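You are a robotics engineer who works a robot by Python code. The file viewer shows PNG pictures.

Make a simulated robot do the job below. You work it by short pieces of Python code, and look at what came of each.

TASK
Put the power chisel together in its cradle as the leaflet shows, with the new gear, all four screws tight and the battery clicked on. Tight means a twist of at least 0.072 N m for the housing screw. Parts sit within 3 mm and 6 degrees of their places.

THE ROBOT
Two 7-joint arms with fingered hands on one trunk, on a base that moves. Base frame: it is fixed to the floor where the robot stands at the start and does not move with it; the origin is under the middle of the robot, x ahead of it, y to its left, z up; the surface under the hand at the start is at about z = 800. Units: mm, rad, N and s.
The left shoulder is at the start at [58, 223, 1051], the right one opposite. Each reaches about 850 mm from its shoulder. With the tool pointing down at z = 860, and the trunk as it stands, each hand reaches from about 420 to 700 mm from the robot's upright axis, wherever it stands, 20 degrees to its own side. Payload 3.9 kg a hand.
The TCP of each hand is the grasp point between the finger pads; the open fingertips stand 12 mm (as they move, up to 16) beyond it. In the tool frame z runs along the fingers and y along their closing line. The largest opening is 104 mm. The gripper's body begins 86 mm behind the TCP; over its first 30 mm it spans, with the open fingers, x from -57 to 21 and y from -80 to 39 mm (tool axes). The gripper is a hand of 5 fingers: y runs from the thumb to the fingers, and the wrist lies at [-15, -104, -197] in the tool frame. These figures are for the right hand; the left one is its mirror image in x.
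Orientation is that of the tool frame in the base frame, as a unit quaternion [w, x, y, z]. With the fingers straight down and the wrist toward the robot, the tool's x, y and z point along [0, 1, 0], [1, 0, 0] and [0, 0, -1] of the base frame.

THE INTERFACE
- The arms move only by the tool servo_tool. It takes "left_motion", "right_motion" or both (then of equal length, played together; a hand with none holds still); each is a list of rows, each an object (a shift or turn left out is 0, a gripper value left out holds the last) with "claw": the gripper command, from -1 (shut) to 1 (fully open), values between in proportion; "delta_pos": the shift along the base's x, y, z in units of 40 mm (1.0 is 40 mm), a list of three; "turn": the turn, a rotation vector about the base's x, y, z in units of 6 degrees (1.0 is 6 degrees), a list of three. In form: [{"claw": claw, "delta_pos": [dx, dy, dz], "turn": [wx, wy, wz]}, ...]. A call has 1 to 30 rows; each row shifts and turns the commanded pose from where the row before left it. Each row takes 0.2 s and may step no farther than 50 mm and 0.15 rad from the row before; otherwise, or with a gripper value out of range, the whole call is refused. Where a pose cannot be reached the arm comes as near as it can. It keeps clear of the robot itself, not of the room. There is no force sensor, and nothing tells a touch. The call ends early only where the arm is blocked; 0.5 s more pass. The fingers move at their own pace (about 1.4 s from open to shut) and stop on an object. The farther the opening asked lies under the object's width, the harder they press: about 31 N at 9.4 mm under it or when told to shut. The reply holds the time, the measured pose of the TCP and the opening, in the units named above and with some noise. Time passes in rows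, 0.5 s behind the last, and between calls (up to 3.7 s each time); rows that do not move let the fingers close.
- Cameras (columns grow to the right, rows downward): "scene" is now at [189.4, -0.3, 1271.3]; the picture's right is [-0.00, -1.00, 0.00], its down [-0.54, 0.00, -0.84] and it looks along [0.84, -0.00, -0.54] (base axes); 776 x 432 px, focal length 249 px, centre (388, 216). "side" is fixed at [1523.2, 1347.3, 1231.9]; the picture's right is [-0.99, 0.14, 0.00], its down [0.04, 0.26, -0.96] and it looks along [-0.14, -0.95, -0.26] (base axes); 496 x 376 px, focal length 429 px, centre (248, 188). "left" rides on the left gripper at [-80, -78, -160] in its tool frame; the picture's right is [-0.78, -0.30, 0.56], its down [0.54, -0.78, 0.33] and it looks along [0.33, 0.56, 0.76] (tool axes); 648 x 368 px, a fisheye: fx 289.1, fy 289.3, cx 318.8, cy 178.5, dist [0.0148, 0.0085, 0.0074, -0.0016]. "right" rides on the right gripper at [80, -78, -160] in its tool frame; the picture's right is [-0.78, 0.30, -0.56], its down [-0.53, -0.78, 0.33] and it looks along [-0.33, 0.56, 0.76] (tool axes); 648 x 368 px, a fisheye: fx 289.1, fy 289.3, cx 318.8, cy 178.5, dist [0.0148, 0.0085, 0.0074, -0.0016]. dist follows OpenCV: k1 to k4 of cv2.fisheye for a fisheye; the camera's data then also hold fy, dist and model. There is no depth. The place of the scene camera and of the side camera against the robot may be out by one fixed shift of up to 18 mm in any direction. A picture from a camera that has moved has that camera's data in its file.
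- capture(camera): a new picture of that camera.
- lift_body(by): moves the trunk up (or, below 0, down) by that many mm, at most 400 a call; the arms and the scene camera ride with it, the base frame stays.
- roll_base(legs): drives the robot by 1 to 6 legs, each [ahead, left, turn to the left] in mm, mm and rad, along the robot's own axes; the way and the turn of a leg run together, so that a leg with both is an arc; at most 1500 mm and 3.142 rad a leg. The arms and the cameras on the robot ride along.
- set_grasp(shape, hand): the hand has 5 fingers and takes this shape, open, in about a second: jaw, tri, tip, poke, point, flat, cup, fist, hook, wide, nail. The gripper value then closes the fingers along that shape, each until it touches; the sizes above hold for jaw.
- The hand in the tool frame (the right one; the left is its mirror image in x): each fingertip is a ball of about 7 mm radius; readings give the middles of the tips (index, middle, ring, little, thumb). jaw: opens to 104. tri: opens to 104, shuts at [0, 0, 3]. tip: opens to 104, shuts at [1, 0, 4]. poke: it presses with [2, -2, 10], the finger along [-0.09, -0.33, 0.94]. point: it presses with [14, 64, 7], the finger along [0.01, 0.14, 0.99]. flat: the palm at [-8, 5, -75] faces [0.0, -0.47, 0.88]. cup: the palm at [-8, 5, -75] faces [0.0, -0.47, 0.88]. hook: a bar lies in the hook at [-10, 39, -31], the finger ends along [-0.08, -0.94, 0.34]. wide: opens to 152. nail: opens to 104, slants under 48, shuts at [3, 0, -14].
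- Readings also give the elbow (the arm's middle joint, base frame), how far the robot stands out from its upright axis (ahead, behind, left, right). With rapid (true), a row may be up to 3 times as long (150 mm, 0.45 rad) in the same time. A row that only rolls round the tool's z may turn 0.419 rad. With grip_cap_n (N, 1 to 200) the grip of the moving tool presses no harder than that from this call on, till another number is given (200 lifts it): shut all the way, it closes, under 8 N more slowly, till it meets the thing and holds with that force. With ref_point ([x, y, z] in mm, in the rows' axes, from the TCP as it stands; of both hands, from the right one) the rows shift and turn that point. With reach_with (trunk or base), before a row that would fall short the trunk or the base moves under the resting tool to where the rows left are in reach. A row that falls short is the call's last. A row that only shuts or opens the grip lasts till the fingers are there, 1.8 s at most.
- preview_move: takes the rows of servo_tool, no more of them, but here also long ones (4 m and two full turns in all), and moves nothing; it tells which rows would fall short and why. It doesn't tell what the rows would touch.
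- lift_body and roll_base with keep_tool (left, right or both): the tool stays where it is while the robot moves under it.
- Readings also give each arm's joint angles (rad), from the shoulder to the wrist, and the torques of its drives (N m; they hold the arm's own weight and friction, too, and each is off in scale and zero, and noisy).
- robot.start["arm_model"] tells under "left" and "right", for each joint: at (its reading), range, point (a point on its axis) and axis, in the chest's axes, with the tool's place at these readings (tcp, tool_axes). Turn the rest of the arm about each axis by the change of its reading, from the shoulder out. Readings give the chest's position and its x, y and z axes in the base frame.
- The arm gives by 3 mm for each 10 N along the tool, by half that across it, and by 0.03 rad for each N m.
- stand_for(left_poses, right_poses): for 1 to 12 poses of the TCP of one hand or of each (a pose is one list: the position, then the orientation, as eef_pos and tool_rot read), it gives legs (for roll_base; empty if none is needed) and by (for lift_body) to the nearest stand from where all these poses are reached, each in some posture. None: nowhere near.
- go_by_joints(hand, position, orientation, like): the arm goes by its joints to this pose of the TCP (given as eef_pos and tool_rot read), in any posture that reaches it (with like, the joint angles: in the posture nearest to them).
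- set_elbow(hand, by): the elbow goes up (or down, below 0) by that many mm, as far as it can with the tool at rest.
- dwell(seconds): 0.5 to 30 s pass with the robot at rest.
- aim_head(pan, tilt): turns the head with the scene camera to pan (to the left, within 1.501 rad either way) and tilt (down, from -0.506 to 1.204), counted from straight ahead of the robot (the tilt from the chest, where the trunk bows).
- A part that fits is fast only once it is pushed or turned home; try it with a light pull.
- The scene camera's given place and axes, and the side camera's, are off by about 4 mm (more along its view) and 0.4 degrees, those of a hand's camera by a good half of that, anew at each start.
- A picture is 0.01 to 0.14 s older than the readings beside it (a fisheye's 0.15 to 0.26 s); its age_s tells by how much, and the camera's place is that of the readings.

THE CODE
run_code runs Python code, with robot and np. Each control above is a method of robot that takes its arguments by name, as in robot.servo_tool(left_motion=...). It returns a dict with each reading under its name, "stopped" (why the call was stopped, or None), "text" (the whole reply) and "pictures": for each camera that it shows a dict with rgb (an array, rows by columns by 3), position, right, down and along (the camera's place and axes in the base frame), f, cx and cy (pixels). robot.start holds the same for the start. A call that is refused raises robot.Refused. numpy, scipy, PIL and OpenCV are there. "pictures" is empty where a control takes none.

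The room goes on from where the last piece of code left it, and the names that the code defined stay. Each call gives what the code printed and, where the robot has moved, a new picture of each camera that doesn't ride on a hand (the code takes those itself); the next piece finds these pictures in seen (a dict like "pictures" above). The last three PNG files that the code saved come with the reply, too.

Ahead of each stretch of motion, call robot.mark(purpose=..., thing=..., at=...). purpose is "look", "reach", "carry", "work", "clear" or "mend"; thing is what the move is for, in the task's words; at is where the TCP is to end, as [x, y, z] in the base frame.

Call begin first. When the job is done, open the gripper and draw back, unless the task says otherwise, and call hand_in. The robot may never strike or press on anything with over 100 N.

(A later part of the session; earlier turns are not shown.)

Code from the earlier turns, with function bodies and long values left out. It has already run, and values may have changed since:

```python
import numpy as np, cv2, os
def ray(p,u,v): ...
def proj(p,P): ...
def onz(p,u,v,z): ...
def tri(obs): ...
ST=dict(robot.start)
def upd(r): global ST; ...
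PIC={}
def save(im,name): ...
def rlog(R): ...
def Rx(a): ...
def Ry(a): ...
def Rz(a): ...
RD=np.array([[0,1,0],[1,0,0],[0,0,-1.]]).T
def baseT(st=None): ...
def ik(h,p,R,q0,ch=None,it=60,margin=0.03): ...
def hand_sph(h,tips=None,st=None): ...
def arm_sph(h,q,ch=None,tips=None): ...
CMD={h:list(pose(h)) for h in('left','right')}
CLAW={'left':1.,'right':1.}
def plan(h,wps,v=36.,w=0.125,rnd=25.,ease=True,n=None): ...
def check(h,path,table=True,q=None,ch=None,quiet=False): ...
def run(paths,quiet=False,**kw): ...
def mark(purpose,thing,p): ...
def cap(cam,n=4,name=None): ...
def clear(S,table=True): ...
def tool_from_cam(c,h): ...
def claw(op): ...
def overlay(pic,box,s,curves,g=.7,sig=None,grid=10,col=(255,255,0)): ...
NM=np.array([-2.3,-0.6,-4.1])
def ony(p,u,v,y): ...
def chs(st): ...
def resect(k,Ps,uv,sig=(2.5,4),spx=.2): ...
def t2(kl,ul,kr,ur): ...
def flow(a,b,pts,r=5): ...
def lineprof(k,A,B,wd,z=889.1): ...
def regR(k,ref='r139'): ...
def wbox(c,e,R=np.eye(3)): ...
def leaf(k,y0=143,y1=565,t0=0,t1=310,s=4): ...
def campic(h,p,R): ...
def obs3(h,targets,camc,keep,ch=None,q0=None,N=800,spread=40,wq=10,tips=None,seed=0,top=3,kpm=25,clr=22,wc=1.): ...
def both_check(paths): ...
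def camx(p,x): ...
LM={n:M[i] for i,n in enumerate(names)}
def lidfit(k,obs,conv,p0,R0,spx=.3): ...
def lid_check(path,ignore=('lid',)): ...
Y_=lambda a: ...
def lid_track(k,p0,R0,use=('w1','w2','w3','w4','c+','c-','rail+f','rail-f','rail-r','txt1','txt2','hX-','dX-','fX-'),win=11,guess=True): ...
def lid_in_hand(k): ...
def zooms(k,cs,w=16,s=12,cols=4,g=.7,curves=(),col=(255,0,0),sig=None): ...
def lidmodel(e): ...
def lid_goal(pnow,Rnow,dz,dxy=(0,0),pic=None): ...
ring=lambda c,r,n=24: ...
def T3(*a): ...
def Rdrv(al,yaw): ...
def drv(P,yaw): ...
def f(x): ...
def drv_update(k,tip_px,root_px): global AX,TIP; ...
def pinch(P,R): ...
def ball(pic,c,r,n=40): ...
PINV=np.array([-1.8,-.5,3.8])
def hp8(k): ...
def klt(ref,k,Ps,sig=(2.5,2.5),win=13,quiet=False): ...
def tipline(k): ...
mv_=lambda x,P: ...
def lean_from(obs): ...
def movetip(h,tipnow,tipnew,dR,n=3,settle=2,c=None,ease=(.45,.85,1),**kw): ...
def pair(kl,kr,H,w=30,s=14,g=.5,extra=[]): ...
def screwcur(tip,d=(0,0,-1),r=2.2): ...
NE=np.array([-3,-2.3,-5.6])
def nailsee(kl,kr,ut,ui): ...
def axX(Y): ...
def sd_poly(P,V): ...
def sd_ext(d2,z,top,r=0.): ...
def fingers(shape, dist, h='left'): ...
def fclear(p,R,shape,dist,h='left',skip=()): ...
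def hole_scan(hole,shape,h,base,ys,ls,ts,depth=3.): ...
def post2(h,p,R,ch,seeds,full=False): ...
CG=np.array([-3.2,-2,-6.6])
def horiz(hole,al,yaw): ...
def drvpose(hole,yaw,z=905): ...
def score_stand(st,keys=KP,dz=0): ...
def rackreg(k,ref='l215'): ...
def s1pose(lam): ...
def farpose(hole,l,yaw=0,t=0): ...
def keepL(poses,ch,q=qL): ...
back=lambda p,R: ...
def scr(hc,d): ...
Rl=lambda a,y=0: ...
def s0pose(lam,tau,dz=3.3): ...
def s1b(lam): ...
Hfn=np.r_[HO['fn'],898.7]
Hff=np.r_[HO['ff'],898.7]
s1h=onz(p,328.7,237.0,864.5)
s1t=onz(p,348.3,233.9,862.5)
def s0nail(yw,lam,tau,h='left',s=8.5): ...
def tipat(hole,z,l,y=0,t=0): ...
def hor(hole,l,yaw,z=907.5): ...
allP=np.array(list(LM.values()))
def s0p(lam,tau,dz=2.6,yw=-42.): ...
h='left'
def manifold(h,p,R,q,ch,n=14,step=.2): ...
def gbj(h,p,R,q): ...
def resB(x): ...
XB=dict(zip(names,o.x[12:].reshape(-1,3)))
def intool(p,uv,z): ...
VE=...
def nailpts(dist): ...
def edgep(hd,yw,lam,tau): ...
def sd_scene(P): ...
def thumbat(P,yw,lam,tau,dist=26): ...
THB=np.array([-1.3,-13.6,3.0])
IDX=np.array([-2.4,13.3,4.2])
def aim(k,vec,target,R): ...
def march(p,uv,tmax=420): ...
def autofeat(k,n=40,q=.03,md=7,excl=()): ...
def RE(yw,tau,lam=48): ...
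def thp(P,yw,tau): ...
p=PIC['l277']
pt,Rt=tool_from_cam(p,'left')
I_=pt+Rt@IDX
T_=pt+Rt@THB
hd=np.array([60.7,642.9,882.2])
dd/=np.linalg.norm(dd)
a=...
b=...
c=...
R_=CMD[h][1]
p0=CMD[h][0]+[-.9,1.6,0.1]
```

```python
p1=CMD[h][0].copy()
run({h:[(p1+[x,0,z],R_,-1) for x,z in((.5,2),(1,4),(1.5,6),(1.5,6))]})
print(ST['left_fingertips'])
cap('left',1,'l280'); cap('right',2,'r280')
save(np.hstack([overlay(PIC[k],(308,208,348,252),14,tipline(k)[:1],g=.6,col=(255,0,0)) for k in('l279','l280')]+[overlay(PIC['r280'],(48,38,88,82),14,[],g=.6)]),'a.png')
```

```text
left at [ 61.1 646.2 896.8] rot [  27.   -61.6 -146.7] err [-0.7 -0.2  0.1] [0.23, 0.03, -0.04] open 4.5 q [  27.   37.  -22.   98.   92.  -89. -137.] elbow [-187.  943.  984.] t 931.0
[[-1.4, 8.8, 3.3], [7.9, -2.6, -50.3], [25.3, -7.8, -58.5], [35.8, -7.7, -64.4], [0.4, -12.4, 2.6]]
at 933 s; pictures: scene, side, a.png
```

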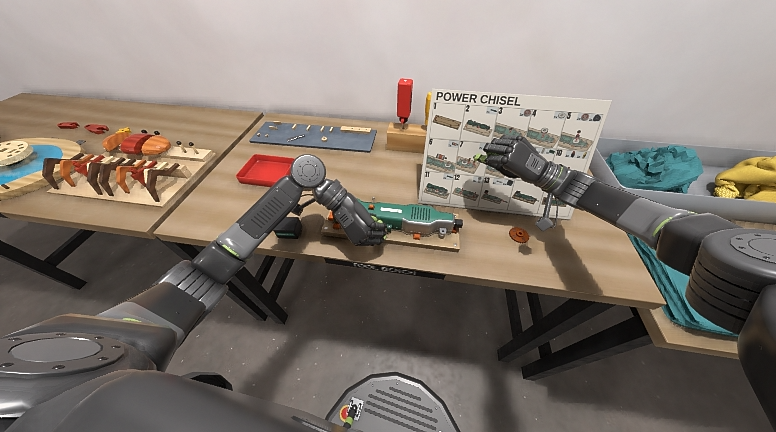

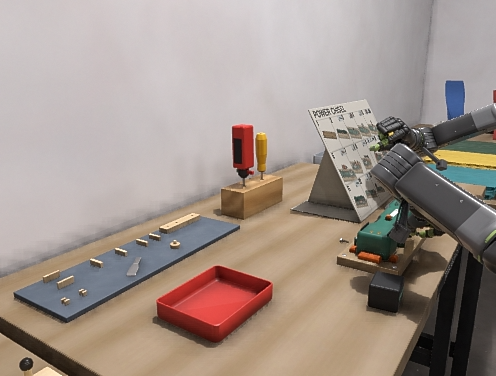

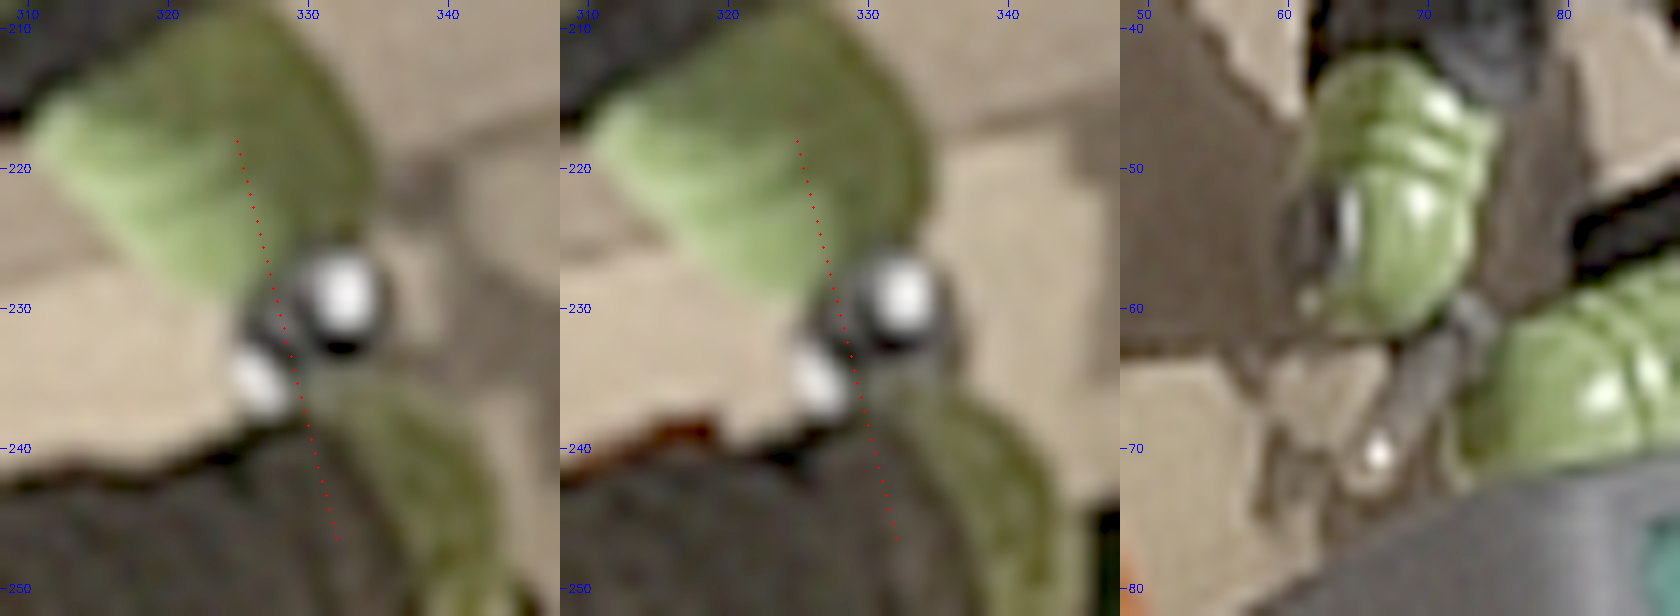

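```python
for k in('r280',): klt('r273',k,np.array([Hfn,Hff,LM['txt3'],[108,450.3,910],[124.6,450.3,910],[108,450.3,897],[70,551,878]]))
def tipfrom(p,uv,hd,L=16.6,near=True):
    d=ray(p,*uv); o=p['position']-hd; b=o@d; disc=b*b-(o@o-L*L); t=-b+(-1 if near else 1)*np.sqrt(max(disc,0)); return p['position']+t*d
pr=PIC['r280']; hd2=ony(pr,72.6,61.9,642.7); tp2=tipfrom(pr,(66.0,70.9),hd2); dd2=(tp2-hd2)/16.6
print(hd2,tp2,'tool dir',R_.T@dd2,np.degrees(np.arctan2((R_.T@dd2)[:2],(R_.T@dd2)[2])))
HC=intool(PIC['l280'],(330.8,231.5),3.0); print(HC)
DT=R_.T@dd2; TPT=HC+16.6*DT
for l in(12,16,20):
    Rf=Rz(-8)@Ry(l)@Rdrv(0,0); pf=Hff+[0,0,9]-Rf@TPT; Sx=hand_sph('left'); Sx=np.c_[pf+Sx[:,:3]@Rf.T,Sx[:,3]]
    q,e1,e2=ik('left',pf-[0,0,14],Rf,np.radians([58,8,-36,62,68,-90,-56])); A=arm_sph('left',q,None,ST['left_fingertips']); B=arm_sph('right',ST['right_joint angles'])
    print(l,(Rf@DT).round(2),fclear(pf-[0,0,14],Rf,'tip',24),clear(Sx)['leaf'],round(e1,1),np.degrees(q).round(),(np.linalg.norm(A[:,None,:3]-B[None,:,:3],axis=2)-A[:,None,3]-B[None,:,3]).min().round())
```

```text
klt r280 6 of 7 med 0.06 [-0.4 -1.4 -1.   1.6  1.3  1.9] sd [0.3 0.7 0.6]
[ 63.8 642.7 894.3] [ 70.4 629.2 887.3] tool dir [0.3 0.1 1. ] [17.1  3.2]
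[-3.9 -2.   3. ]
12 [ 0.1 -0.1 -1. ] {'lid': (2.2, 'thumb0.0'), 'lug': (4.2, 'thumb0.0')} (44.0, 15) 0.0 [ 63.   3. -36.  44.  71. -92. -60.] 33.0
16 [ 0.  -0.1 -1. ] {'lid': (3.2, 'thumb0.0'), 'lug': (4.1, 'thumb0.0')} (37.0, 15) 0.0 [ 66.  -0. -36.  34.  72. -94. -63.] 32.0
20 [-0.1 -0.1 -1. ] {'lid': (4.2, 'thumb0.0'), 'lug': (4.1, 'thumb0.0')} (30.0, 15) 0.0 [ 73.  -4. -36.  17.  73. -94. -69.] 29.0
at 933 s; pictures: none, as the robot has not moved
```

```python
Rf=Rz(-8)@Ry(15)@Rx(3)@Rdrv(0,0); print(Rf@DT)
OFFf=np.array([.9,-.1,-2.2])
pf=Hff+[0,0,9]-Rf@TPT-OFFf
c0=CMD[h][0]
wps=[(c0+[2,0,28],R_,-1,12),(np.array([78,635,962.]),Rz(-140)@Ry(6)@Rx(32)@RD,None,24),(np.array([150,570,968.]),Rz(-105)@Rx(-5)@RD,None,26),(pf+[4,8,24],Rf,None,22),(pf,Rf,None,10)]
pL=plan(h,wps,v=30,w=.11); pL+=[pL[-1]]*4
P=both_check({'left':pL}); print(len(pL))
mc=min(min([v[0] for v in fclear(p_,R2,'tip',22).values()]+[12]) for p_,R2,c_ in pL[1:]); ms=min(min(v.min() for v in sd_scene((p_+OFFf+R2@TPT)[None]).values()) for p_,R2,c_ in pL[1:]); print(mc,ms)
if mc>2 and ms>4:
    mark('carry','screw',pf)
    run({'left':pL})
    cap('left',1,'l281'); cap('right',2,'r281')
    print(ST['left_fingertips'])
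    save(overlay(PIC['l281'],(290,150,460,340),5,[allP,VE],g=.6,col=(255,0,0)),'a.png')
    save(overlay(PIC['r281'],(62,140,122,200),14,[ring(Hff,2.2,16)],g=.6,col=(255,0,0)),'b.png')
```

```text
[ 0. -0. -1.]
gap [273, 268, 263, 257, 248, 233, 217, 199, 180, 161, 144, 127, 113, 98, 85, 68, 47, 25, 14, 15, 18, 20, 20, 20, 20, 20]
left 26 rows; ik err 0.0 q [ 68.   1. -41.  38.  74. -94. -59.] {'leaf': (40.0, 15, 21), 'cradle': (-4.0, 0, 0), 'bat': (39.0, 25, 0), 'works': (-8.0, 0, 20), 'btn': (24.0, 18, 0), 'table': (28.0, 0, 0)}
26
2.8 5.55295297710303
left at [146.8 494.1 928.1] rot [ -8.5  15.2 -97.6] err [-0.3 -0.2 -0.2] [0.15, 0.01, 0.09] open 4.5 q [ 68.   3. -44.  41.  78. -93. -57.] elbow [ -39.  728. 1100.] t 939.7
[[-1.4, 8.8, 3.3], [7.9, -2.6, -50.3], [25.3, -7.8, -58.5], [35.8, -7.7, -64.4], [0.4, -12.4, 2.6]]
at 942 s; pictures: scene, side, a.png, b.png
```

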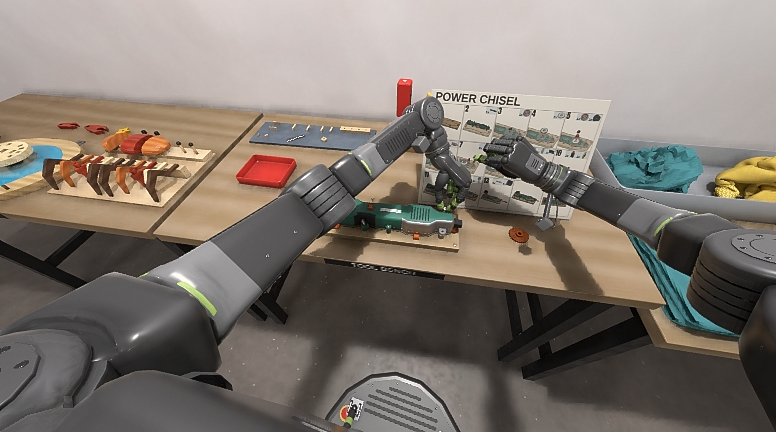

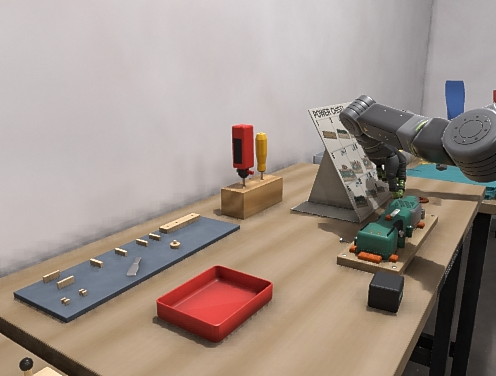

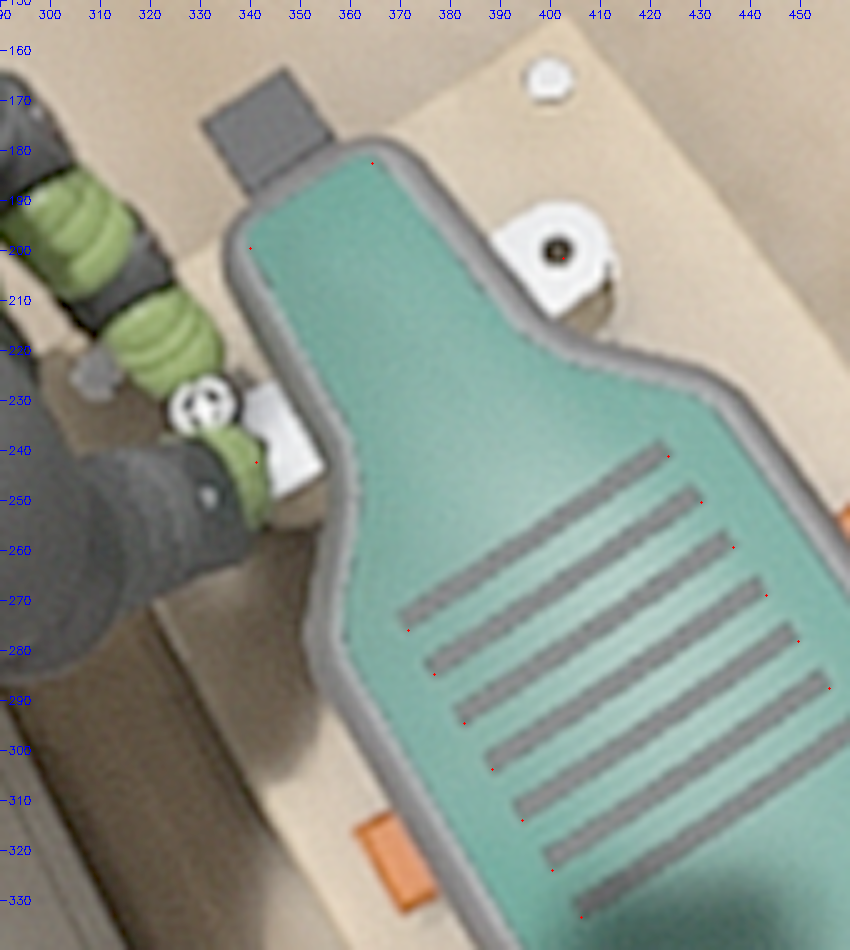

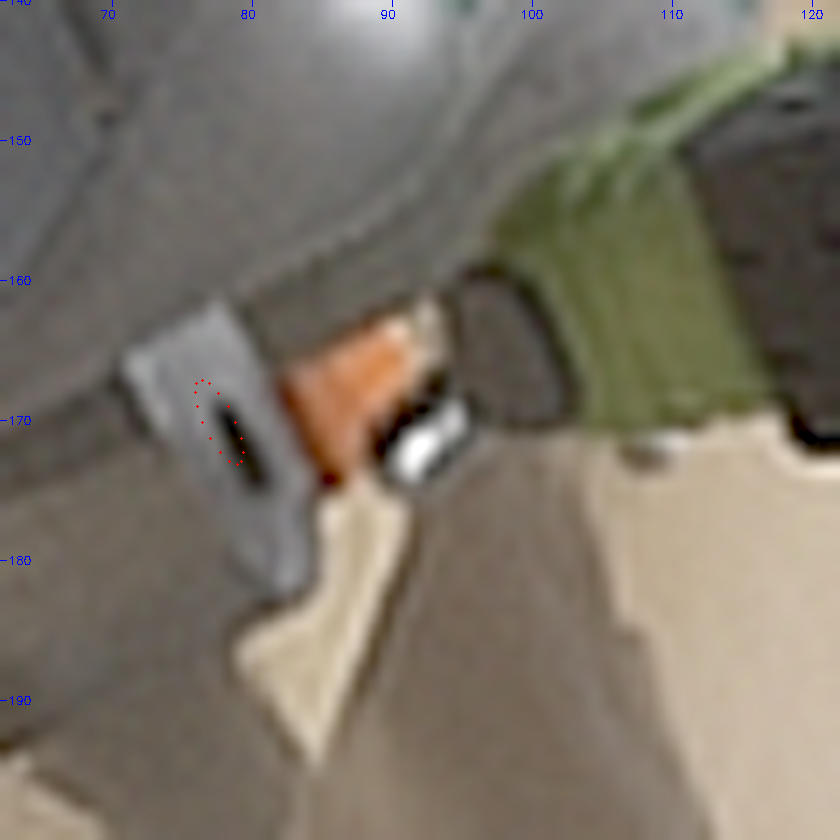

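```python
FV=np.vstack([VE,[Hfn]])
klt('l273','l281',FV); resect('r281',[Hff,Hfn],[(79.3,172.0),proj(PIC['r281'],Hfn)+[2.4,1.3]]) if False else None
RN=np.array([Hfn,Hff,LM['txt3'],[108,450.3,910],[124.6,450.3,910],[108,450.3,897],[70,551,878]])
klt('r273','r281',RN)
p=PIC['l281']; pr=PIC['r281']; pt,Rt=tool_from_cam(p,'left'); print(pt-CMD[h][0],'head',pt+Rt@HC,'tip',pt+Rt@TPT, proj(pr,Hff))
hd=pt+Rt@HC
cv=scr(hd,Rt@DT)[:2]+[ring(pt+Rt@TPT,2,12),np.array([Hff+[0,0,z] for z in range(0,26,2)]),ring(Hff,2.2,16)]
save(np.hstack([overlay(pr,(72,150,120,190),18,cv,g=.6,col=(255,0,0),sig=.6),overlay(p,(315,215,355,255),18,cv,g=.8,col=(255,0,0))]),'a.png')
```

```text
klt l281 13 of 16 med 0.06 [-0.   1.3  0.   0.2 -0.7 -2.7] sd [0.5 0.4 0.3]
klt r281 6 of 7 med 0.06 [-1.4 -0.4 -1.3  5.3 -0.5  1.9] sd [0.4 0.7 0.6]
[ 0.9 -0.8 -2. ] head [143.8 496.3 924.5] tip [144.5 496.2 907.9] [ 79.2 172.3]
at 942 s; pictures: a.png
```

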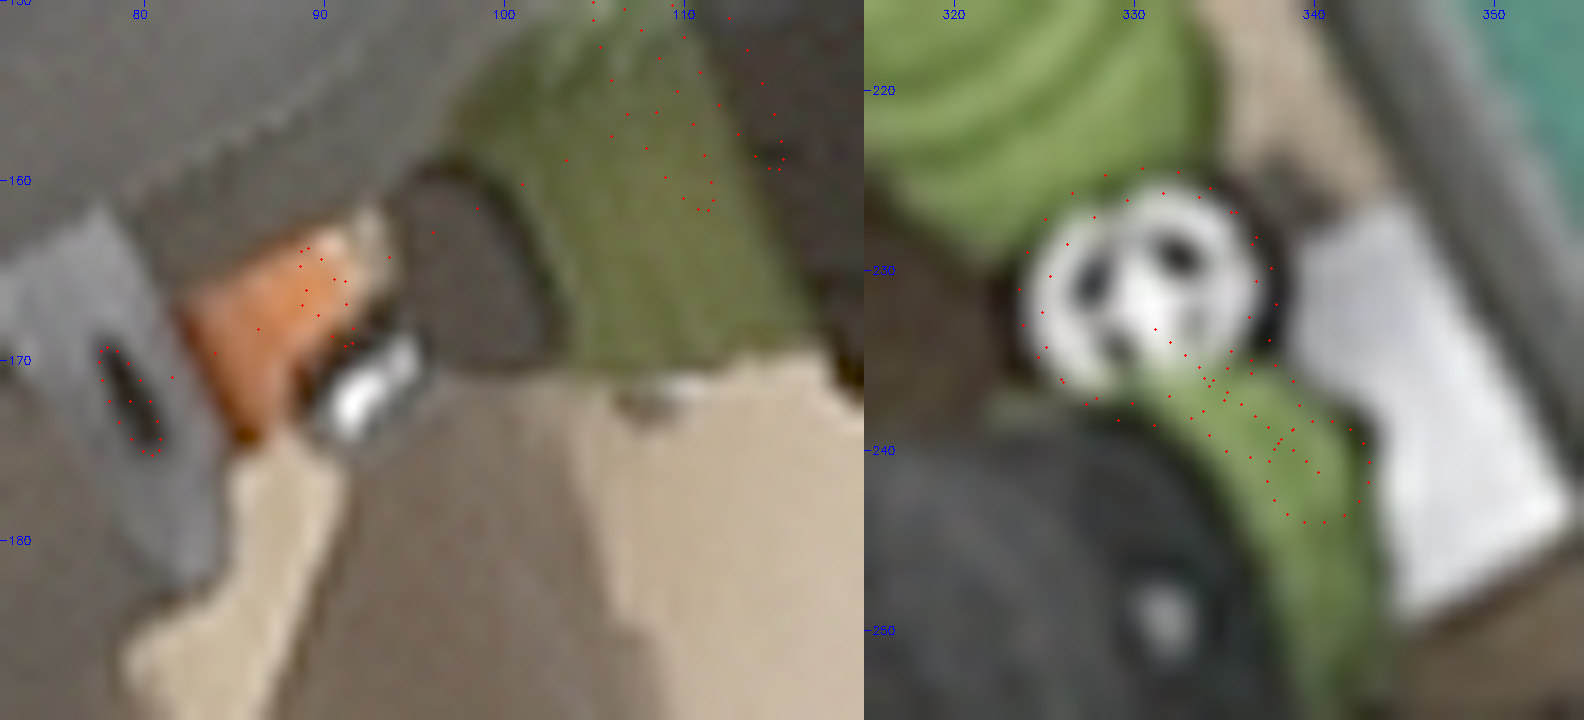

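```python
for Y in(494,496.2,498.5):
    t_=ony(pr,90.1,173.1,Y); print(t_,np.linalg.norm(t_-hd),np.degrees(np.arctan2((t_-hd)[:2],-(t_-hd)[2])), proj(p,t_))
tp=ony(pr,90.1,173.1,496.2); DT=Rt.T@(tp-hd); Ls=np.linalg.norm(DT); DT/=Ls; TPT=HC+Ls*DT; print(DT,Ls)
b=baseT()
for dx in(0,30,50):
  ch2=chs(b+[dx*np.cos(np.radians(b[2])),dx*np.sin(np.radians(b[2])),0])
  for l,y in((20,-3),(24,-6),(27,-6)):
    R2=Rz(y)@Ry(l)@Rx(3)@Rdrv(0,0); p2=Hff+[0,0,-7]-R2@TPT
    q,e1,e2=ik('left',p2,R2,np.array(ST['left_joint angles']),ch2); A=arm_sph('left',q,ch2,ST['left_fingertips']); q2,e1,e2=ik('left',p2+[0,0,16],R2,q,ch2); A2=arm_sph('left',q2,ch2,ST['left_fingertips'])
    print(dx,l,y,np.degrees(np.arctan2((R2@DT)[:2],-(R2@DT)[2])).round(),fclear(p2,R2,'tip',24),clear(A)['leaf'],round(e1,1),np.degrees(q2).round(),(np.linalg.norm(A2[:,None,:3]-B[None,:,:3],axis=2)-A2[:,None,3]-B[None,:,3]).min().round())
```

```text
[147.9 494.  906.2] 18.846477666625077 [12.5 -7.1] [331.8 238.3]
[148.4 496.2 905.5] 19.537900171366985 [13.6 -0.2] [332.9 241.4]
[149.  498.5 904.8] 20.531961040268033 [14.6  6.5] [334.  244.6]
[0.5 0.  0.9] 19.53790017136698
0 20 -3 [8. 1.] {'lid': (1.0, 'thumb0.0'), 'lug': (4.9, 'thumb0.0')} (26.0, 15) 0.0 [ 69.   1. -43.  34.  79. -93. -55.] 24.0
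0 24 -6 [4. 1.] {'lid': (2.5, 'index0.0'), 'lug': (4.9, 'thumb0.0')} (24.0, 15) 2.3 [ 80.  -9. -44.   4.  80. -95. -71.] 19.0
0 27 -6 [1. 1.] {'lid': (3.4, 'index0.0'), 'lug': (4.9, 'thumb0.0')} (24.0, 15) 12.9 [ 79.  -7. -47.   6.  84. -96. -68.] 25.0
30 20 -3 [8. 1.] {'lid': (1.0, 'thumb0.0'), 'lug': (4.9, 'thumb0.0')} (26.0, 15) 0.0 [ 62.   6. -43.  52.  79. -95. -46.] 24.0
30 24 -6 [4. 1.] {'lid': (2.5, 'index0.0'), 'lug': (4.9, 'thumb0.0')} (19.0, 15) 0.0 [ 66.   3. -43.  40.  80. -98. -51.] 19.0
30 27 -6 [1. 1.] {'lid': (3.4, 'index0.0'), 'lug': (4.9, 'thumb0.0')} (11.0, 24) 0.0 [ 68.   0. -43.  33.  81. -99. -54.] 17.0
50 20 -3 [8. 1.] {'lid': (1.0, 'thumb0.0'), 'lug': (4.9, 'thumb0.0')} (26.0, 15) 0.0 [ 59.   9. -42.  60.  79. -95. -41.] 24.0
50 24 -6 [4. 1.] {'lid': (2.5, 'index0.0'), 'lug': (4.9, 'thumb0.0')} (19.0, 15) 0.0 [ 62.   6. -42.  51.  81. -98. -46.] 19.0
50 27 -6 [1. 1.] {'lid': (3.4, 'index0.0'), 'lug': (4.9, 'thumb0.0')} (11.0, 24) 0.0 [  63.    4.  -42.   45.   82. -100.  -47.] 17.0
at 942 s; pictures: none, as the robot has not moved
```

```python
hd=p['position']+(hd-p['position'])*(1+1.8/np.linalg.norm(hd-p['position'])); tp=ony(pr,90.1,173.1,hd[1]); HC=Rt.T@(hd-pt); TPT=Rt.T@(tp-pt); DT=(TPT-HC)/np.linalg.norm(TPT-HC)
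Rf2=Rz(-4)@Ry(20)@Rx(3)@Rdrv(0,0); print(Rf2@DT,np.linalg.norm(TPT-HC))
tg=aim('l281',TPT,[143.6,496.8,912.0],Rf2); print(tg, fclear(tg+[.9,-.8,-2],Rf2,'tip',22))
path=plan(h,[(tg,Rf2,-1,3)],w=.04); path+=[path[-1]]*3; both_check({h:path})
run({h:path})
cap('left',1,'l282'); cap('right',2,'r282'); cap('scene',6,'s26')
print(ST['left_fingertips'])
klt('l281','l282',FV); klt('r281','r282',RN)
p=PIC['l282']; pr=PIC['r282']; pt,Rt=tool_from_cam(p,'left'); print(pt-CMD[h][0],'head',pt+Rt@HC,'tip',pt+Rt@TPT)
cv=scr(pt+Rt@HC,Rt@DT)[:2]+[ring(pt+Rt@TPT,2,12),ring(Hff,2.2,16)]
save(np.hstack([overlay(pr,(72,145,120,185),18,cv,g=.6,col=(255,0,0),sig=.6),overlay(PIC['s26'],(428,196,468,236),18,[(pt+Rt@TPT)[None],(pt+Rt@HC)[None],Hfn[None],Hff[None]],g=.7,col=(255,0,0))]),'a.png')
```

```text
[ 0.2  0.  -1. ] 17.6492597014852
[144.4 495.3 934.5] {'lid': (3.2, 'index0.0')}
gap [21, 21, 21, 21, 21, 21, 21, 21]
left 8 rows; ik err 0.1 q [ 69.   2. -43.  35.  79. -95. -55.] {'leaf': (35.0, 15, 4), 'cradle': (26.0, 0, 0), 'works': (-8.0, 0, 0), 'table': (58.0, 0, 0)}
left at [144.7 496.  934.3] rot [-12.8  18.7 -93.5] err [ 0.4  0.7 -0.2] [0.05, -0.06, -0.05] open 4.5 q [ 69.   2. -43.  36.  79. -95. -54.] elbow [ -35.  725. 1107.] t 945.3
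[[-1.4, 8.8, 3.3], [7.9, -2.6, -50.3], [25.3, -7.8, -58.5], [35.8, -7.7, -64.4], [0.4, -12.4, 2.6]]
klt l282 16 of 16 med 0.1 [ 0.4  0.8 -1.4 -0.7 -1.2 -6.5] sd [0.6 0.5 0.4]
klt r282 7 of 7 med 0.04 [-1.6 -0.8 -1.   4.6 -0.3  0.9] sd [0.3 0.6 0.5]
[ 0.6 -0.8 -1.6] head [140.6 496.4 929.9] tip [143.3 496.8 912.4]
at 950 s; pictures: scene, side, a.png
```

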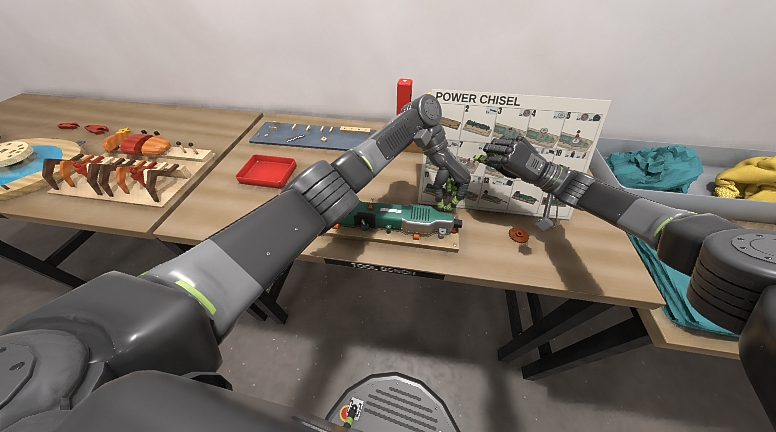

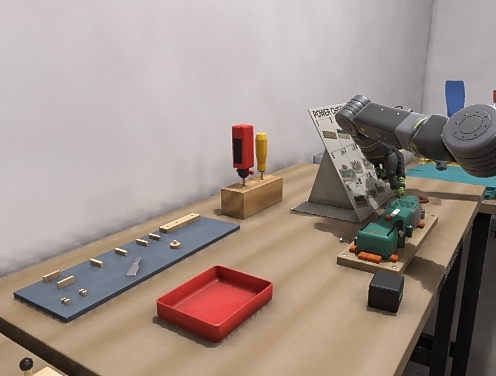

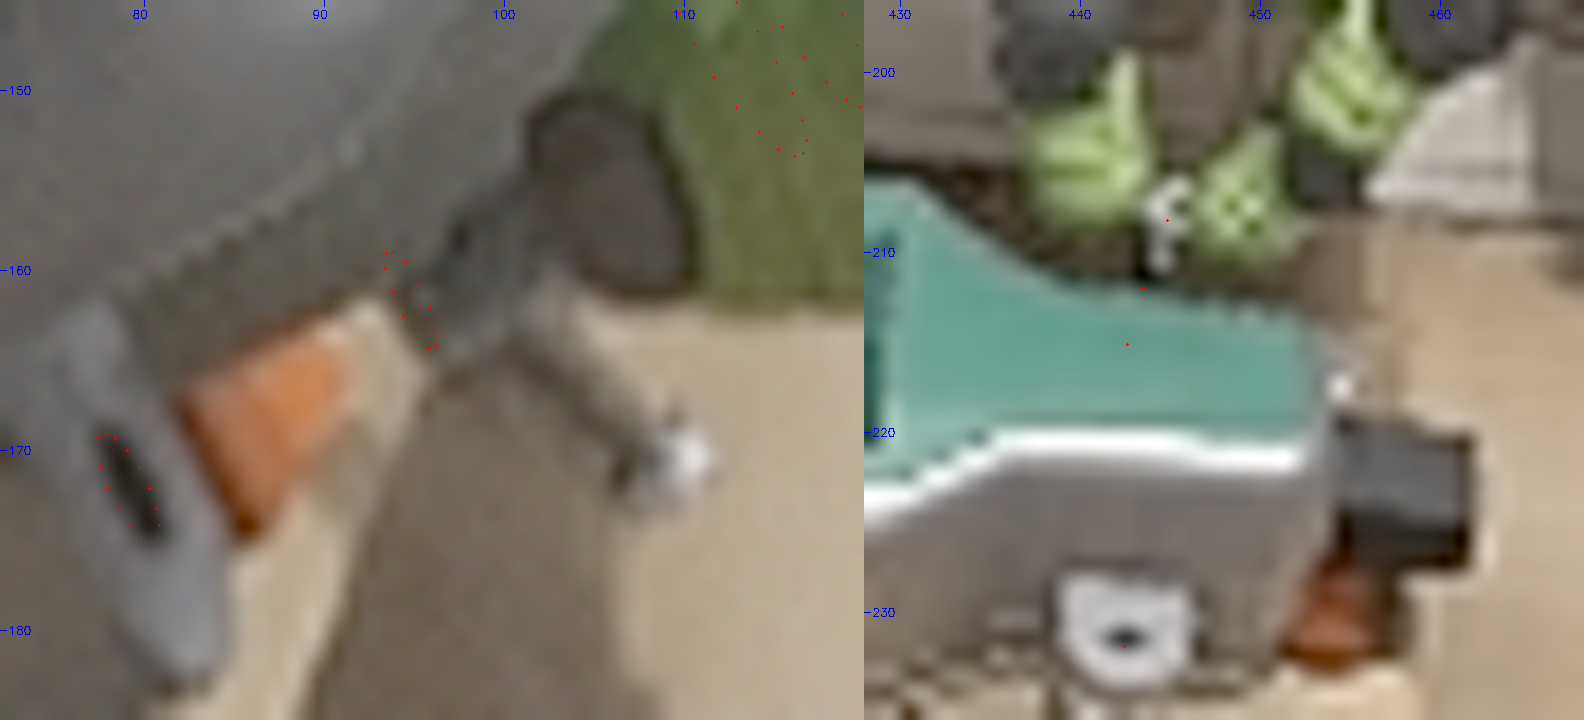

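```python
pa=CMD[h][0].copy(); pb=pa+[0.2,0,-12.0]
run({h:[(pa+(pb-pa)*a,Rf2,-1) for a in(.25,.55,.85,1,1,1)]})
cap('left',1,'l283'); cap('right',2,'r283'); print(ST['left_fingertips'])
klt('l282','l283',FV); klt('r281','r283',RN)
p=PIC['l283']; pr=PIC['r283']; pt,Rt=tool_from_cam(p,'left'); print(pt-CMD[h][0],'head',pt+Rt@HC,'tip',pt+Rt@TPT)
cv=[ring(pt+Rt@TPT,2,12),ring(Hff,2.2,16)]
save(np.hstack([overlay(pr,(70,156,102,186),18,cv,g=.6,col=(255,0,0),sig=.6),overlay(pr,(70,156,102,186),18,[],g=.6,sig=.6),overlay(p,(316,216,346,246),18,[],g=.8)]),'a.png')
```

```text
left at [143.7 496.3 922.3] rot [-12.8  18.7 -93.5] err [-0.8  1.  -0.2] [0.05, -0.06, -0.05] open 3.2 q [ 68.   1. -43.  35.  78. -94. -55.] elbow [ -39.  721. 1103.] t 954.1
[[-0.7, 6.1, 3.8], [8.0, -4.2, -49.7], [25.3, -7.8, -58.5], [35.8, -7.7, -64.4], [0.6, -9.6, 3.7]]
klt l283 15 of 16 med 0.11 [ 0.1  0.1 -1.2  1.5  0.2 -6.7] sd [0.4 0.6 0.3]
klt r283 5 of 7 med 0.06 [-1.8 -1.5 -0.5  3.6 -1.  -0.2] sd [0.4 0.9 0.6]
[ 0.8 -1.6 -0.8] head [141.  495.6 918.6] tip [143.7 496.  901.2]
at 956 s; pictures: scene, side, a.png
```

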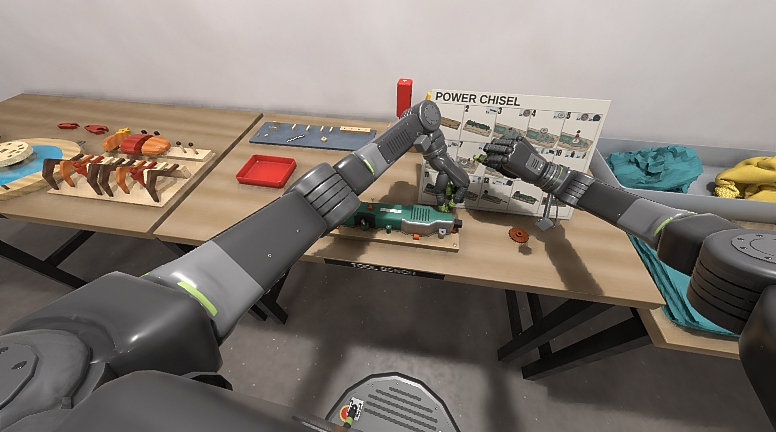

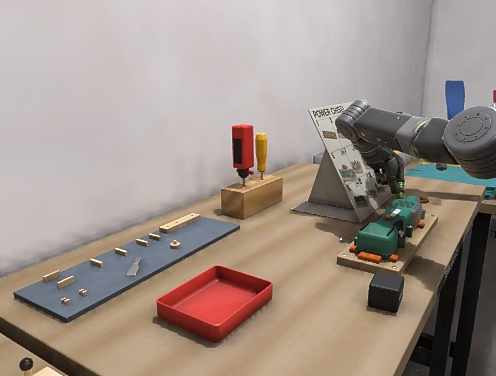

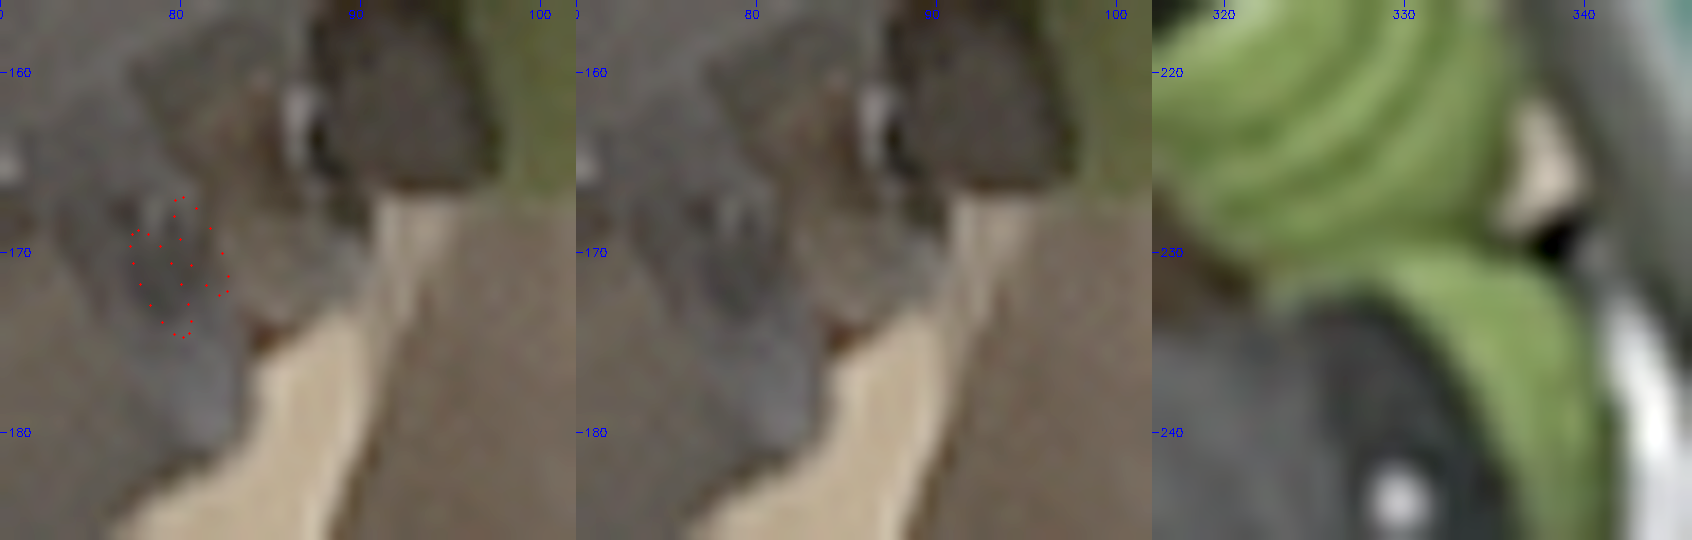

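```python
pb=CMD[h][0].copy()
mark('clear','screw',pb+[4,6,26])
run({h:[(pb+d_,Rf2,claw(12)) for d_ in([0,0,3],[1,1,10],[2,4,19],[3,6,26],[3,6,26],[3,6,26])]},grip_cap_n=40)
cap('left',3,'l284'); cap('right',4,'r284')
klt('l282','l284',FV); klt('r281','r284',RN)
save(pair('l284','r284',Hff,w=22,s=18,g=.7),'a.png')
```

```text
left at [147.7 501.2 948.5] rot [-12.8  18.7 -93.5] err [ 0.2 -0.2  0. ] [0.05, -0.06, -0.05] open 12.7 q [ 70.   3. -42.  37.  79. -96. -53.] elbow [ -36.  730. 1112.] t 958.0
klt l284 15 of 16 med 0.14 [ 1.6 -2.6 -0.8  8.6  0.6 -0.7] sd [0.6 1.2 0.7]
klt r284 6 of 7 med 0.06 [-1.8 -1.2 -0.4  2.5 -0.8 -0.2] sd [0.3 0.6 0.5]
at 962 s; pictures: scene, side, a.png
```

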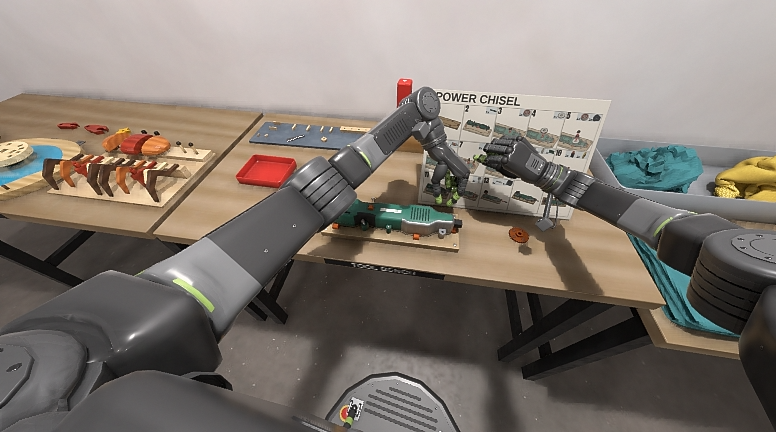

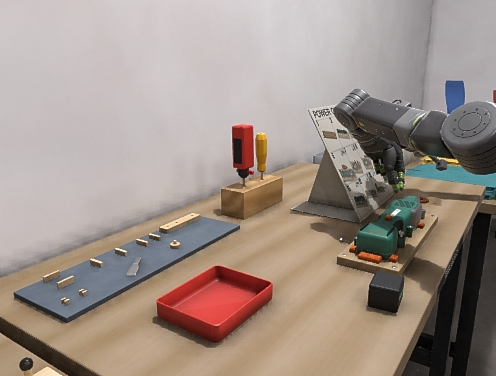

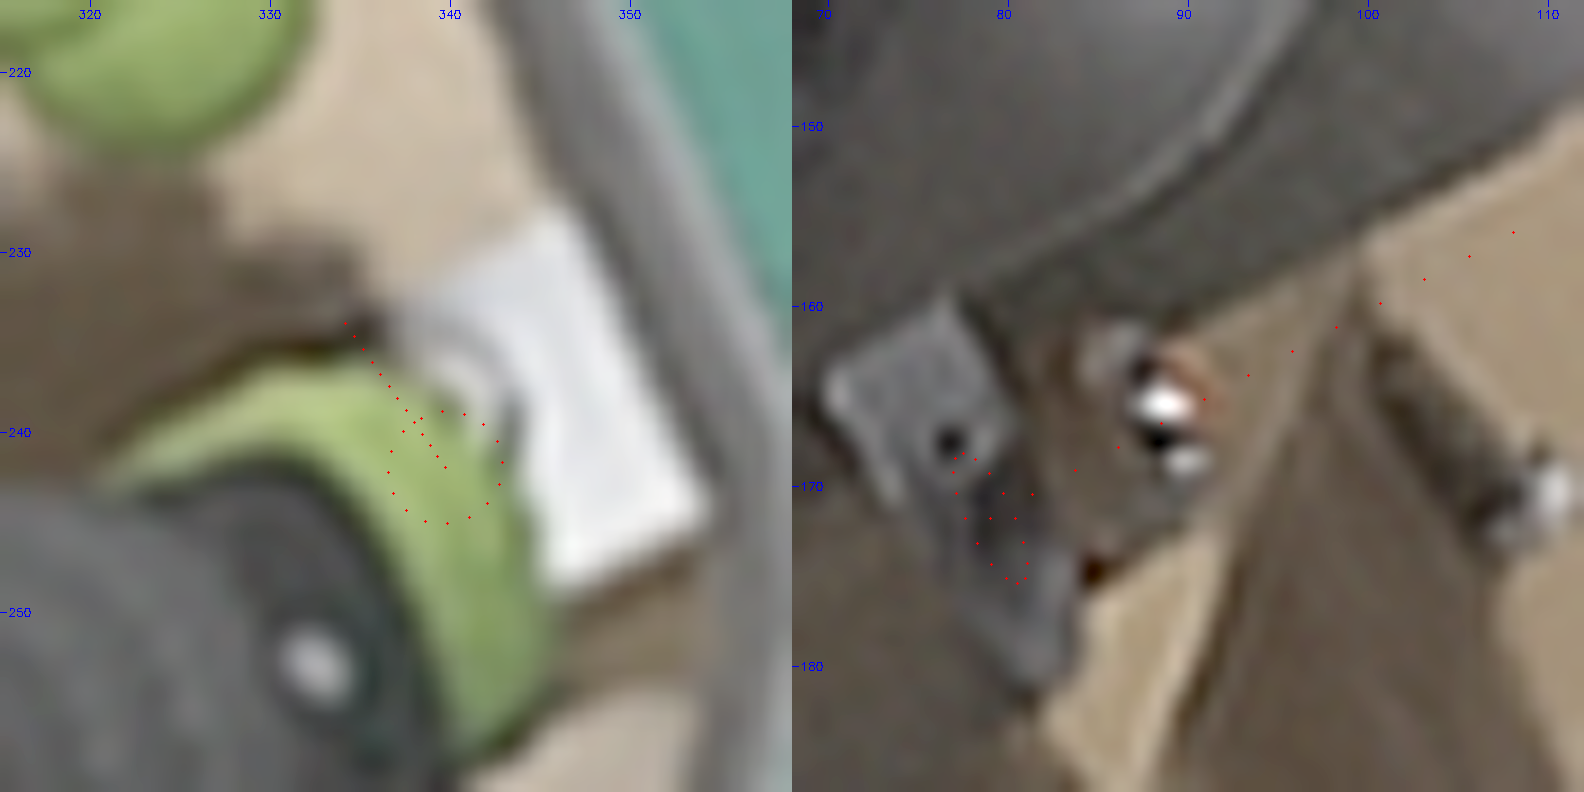

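```python
print(NM,NE,CG)
pr=PIC['r284']; print(onz(pr,109,171.3,865.5),onz(pr,102,162.5,863.5), s1h,s1t)
Rn=Rdrv(0,16)
s1m=np.array([207.6,698.4,861.2])+8.3*np.array([-.955,-.297,0])
ph1=s1m-Rn@NM+[0,0,32]
c0=CMD[h][0]
wps=[(c0+[5,40,40],Rz(-95)@Rx(-8)@RD,claw(12)),(np.array([195,670,985.]),Rn,claw(12))]
path=plan(h,wps,w=.11); both_check({h:path})
q=check(h,[(ph1,Rn,0),(ph1-[0,0,32],Rn,0)],q=check(h,path,quiet=True)); print(fclear(ph1-[0,0,32],Rn,'nail',22))
# open hand in the nail shape at the shape-change point
tipsO=np.array([[-6,59,3],[8,-3,-47],[25,-7,-55],[36,-8,-62],[0,-60,2]]); S=hand_sph('left',tipsO); print(clear(np.c_[path[-1][0]+S[:,:3]@Rn.T,S[:,3]]))
```

```text
[-2.3 -0.6 -4.1] [-3.  -2.3 -5.6] [-3.2 -2.  -6.6]
[207.  691.4 865.5] [191.1 688.9 863.5] [207.6 698.4 864.5] [192.  693.5 862.5]
gap [20, 36, 60, 89, 120, 147, 170, 179]
left 8 rows; ik err 0.0 q [ 57.  31. -32.  76.  74. -87. -41.] {'leaf': (43.0, 15, 0), 'cradle': (51.0, 0, 0), 'works': (14.0, 0, 0)}
left 2 rows; ik err 0.0 q [ 47.  30. -33.  65.  73. -76. -56.] {'cradle': (9.0, 18, 1), 'works': (27.0, 18, 1), 'table': (-8.0, 0, 1)}
{'cradle': (10.9, 'thumb1.2'), 'table': (4.1, 'index0.0')}
{'leaf': (69.0, 0), 'wall': (394.0, 15), 'block': (260.0, 15), 'tools': (234.0, 15), 'bin': (647.0, 0), 'cradle': (83.0, 16), 'bat': (166.0, 16), 'red': (238.0, 16), 'works': (53.0, 16), 'btn': (76.0, 16), 'table': (114.0, 0)}
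at 962 s; pictures: none, as the robot has not moved
```

```python
mark('reach','screw',ph1)
run({h:path})
r=upd(robot.set_grasp(shape='nail',hand='left')); CLAW[h]=1.
path=plan(h,[(ph1+[0,0,25],Rn,claw(15),10),(ph1,Rn,claw(15),12)]); path+=[path[-1]]*3
run({h:path})
cap('left',4,'l285'); print(ST['left_fingertips'])
p=PIC['l285']
save(overlay(p,(270,130,520,368),4,[allP,s1h[None],s1t[None]],g=.6,col=(255,0,0),grid=20),'a.png')
```

```text
left at [195.  671.5 982.9] rot [ -0.2  -0.1 -73.8] err [ 0.   1.5 -2.1] [-0.16, 0.04, 0.22] open 12.8 q [ 57.  32. -33.  76.  75. -87. -41.] elbow [ -77.  896. 1071.] t 965.3
left at [201.8 696.2 888.1] rot [ -0.2  -0.1 -73.8] err [-0.3  0.2 -1. ] [-0.16, 0.04, 0.22] open 15.1 q [ 49.  31. -33.  69.  74. -78. -52.] elbow [ -99.  900. 1038.] t 970.0
[[-3.0, 15.4, -14.2], [9.1, -3.1, -47.1], [24.5, -6.2, -55.3], [35.6, -8.2, -62.4], [-1.4, -15.8, -14.5]]
at 972 s; pictures: scene, side, a.png
```

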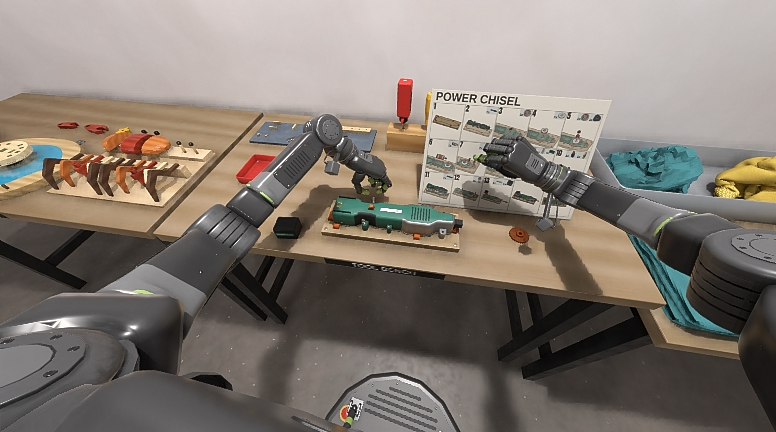

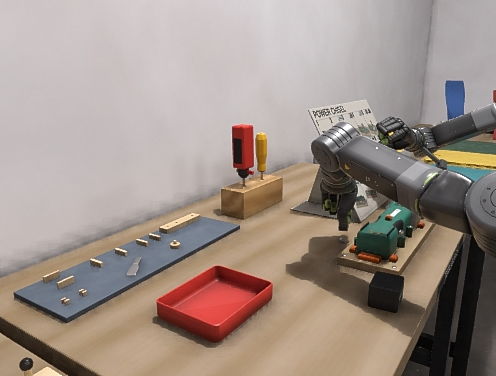

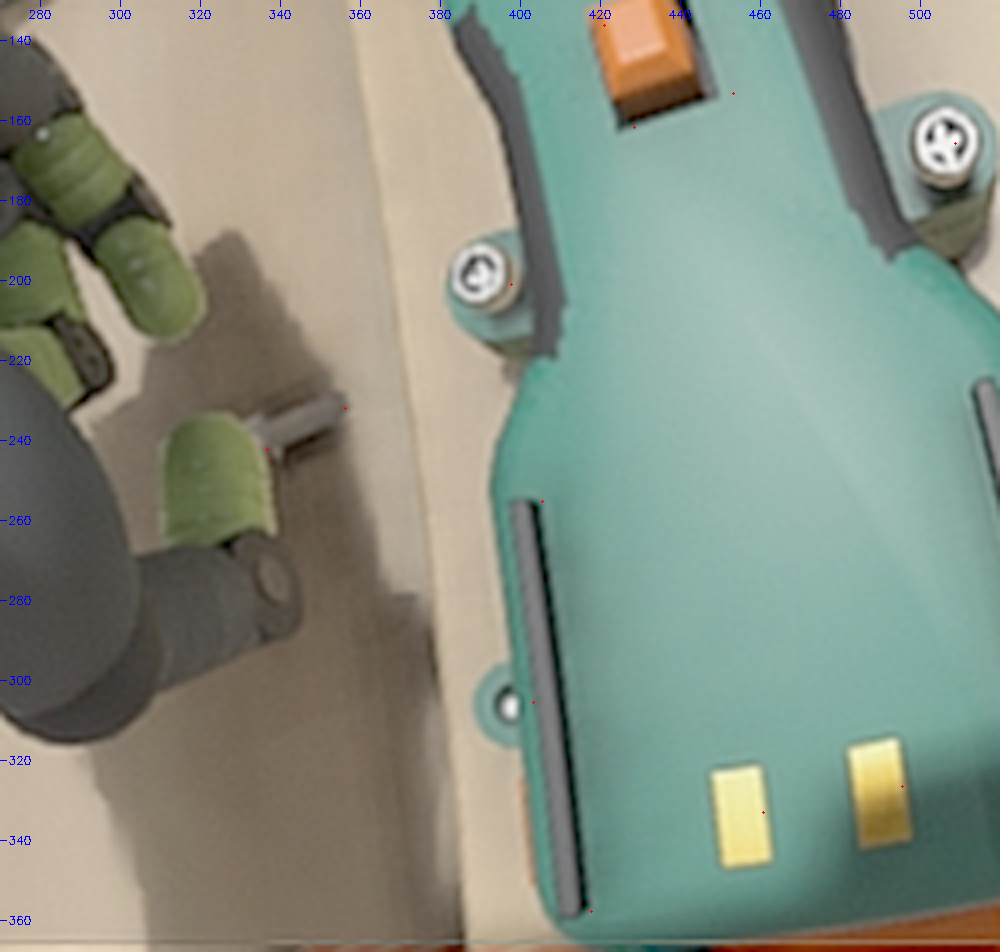

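```python
Ps=np.array([LM[k] for k in('c+','c-','dX-','rail-f','rail-r','rail+f','w1','w2')])
resect('l285',Ps,[(490,328.3),(455.4,334.1),(397.4,306.5),(400.8,255.0),(412.6,358.3),(516.2,225.3),(449,154.5),(424.3,162.3)],spx=.4)
p=PIC['l285']; pt,Rt=tool_from_cam(p,'left'); print(pt-CMD[h][0],np.degrees(rlog(Rt@CMD[h][1].T)))
s1h=np.array([207.6,698.4,865.3]); s1t=np.array([192,693.5,863.3]); d1=(s1t-s1h)/np.linalg.norm(s1t-s1h)
save(overlay(p,(316,216,366,256),20,scr(s1h,d1)[:2]+[s1t[None]],g=.55,col=(255,0,0)),'a.png')
cap('right',4,'r285'); klt('r281','r285',RN); save(overlay(PIC['r285'],(90,150,125,185),20,scr(s1h,d1)[:2]+[s1t[None]],g=.55,col=(255,0,0)),'b.png')
```

```text
resect [-1.4  0.2 -0.6 -1.3  5.8  2.4] [[0.4, -0.3], [0.1, 0.0], [1.4, -0.3], [-0.2, 0.8], [-0.4, 0.2], [-0.6, 0.1], [0.1, -0.5], [0.1, 0.1]]
[-0.3 -0.8 -1.5] [-0.2  0.4  0.3]
klt r285 5 of 7 med 0.04 [-1.7 -1.6 -0.1  1.2  2.3 -0. ] sd [0.4 0.8 0.6]
at 976 s; pictures: a.png, b.png
```

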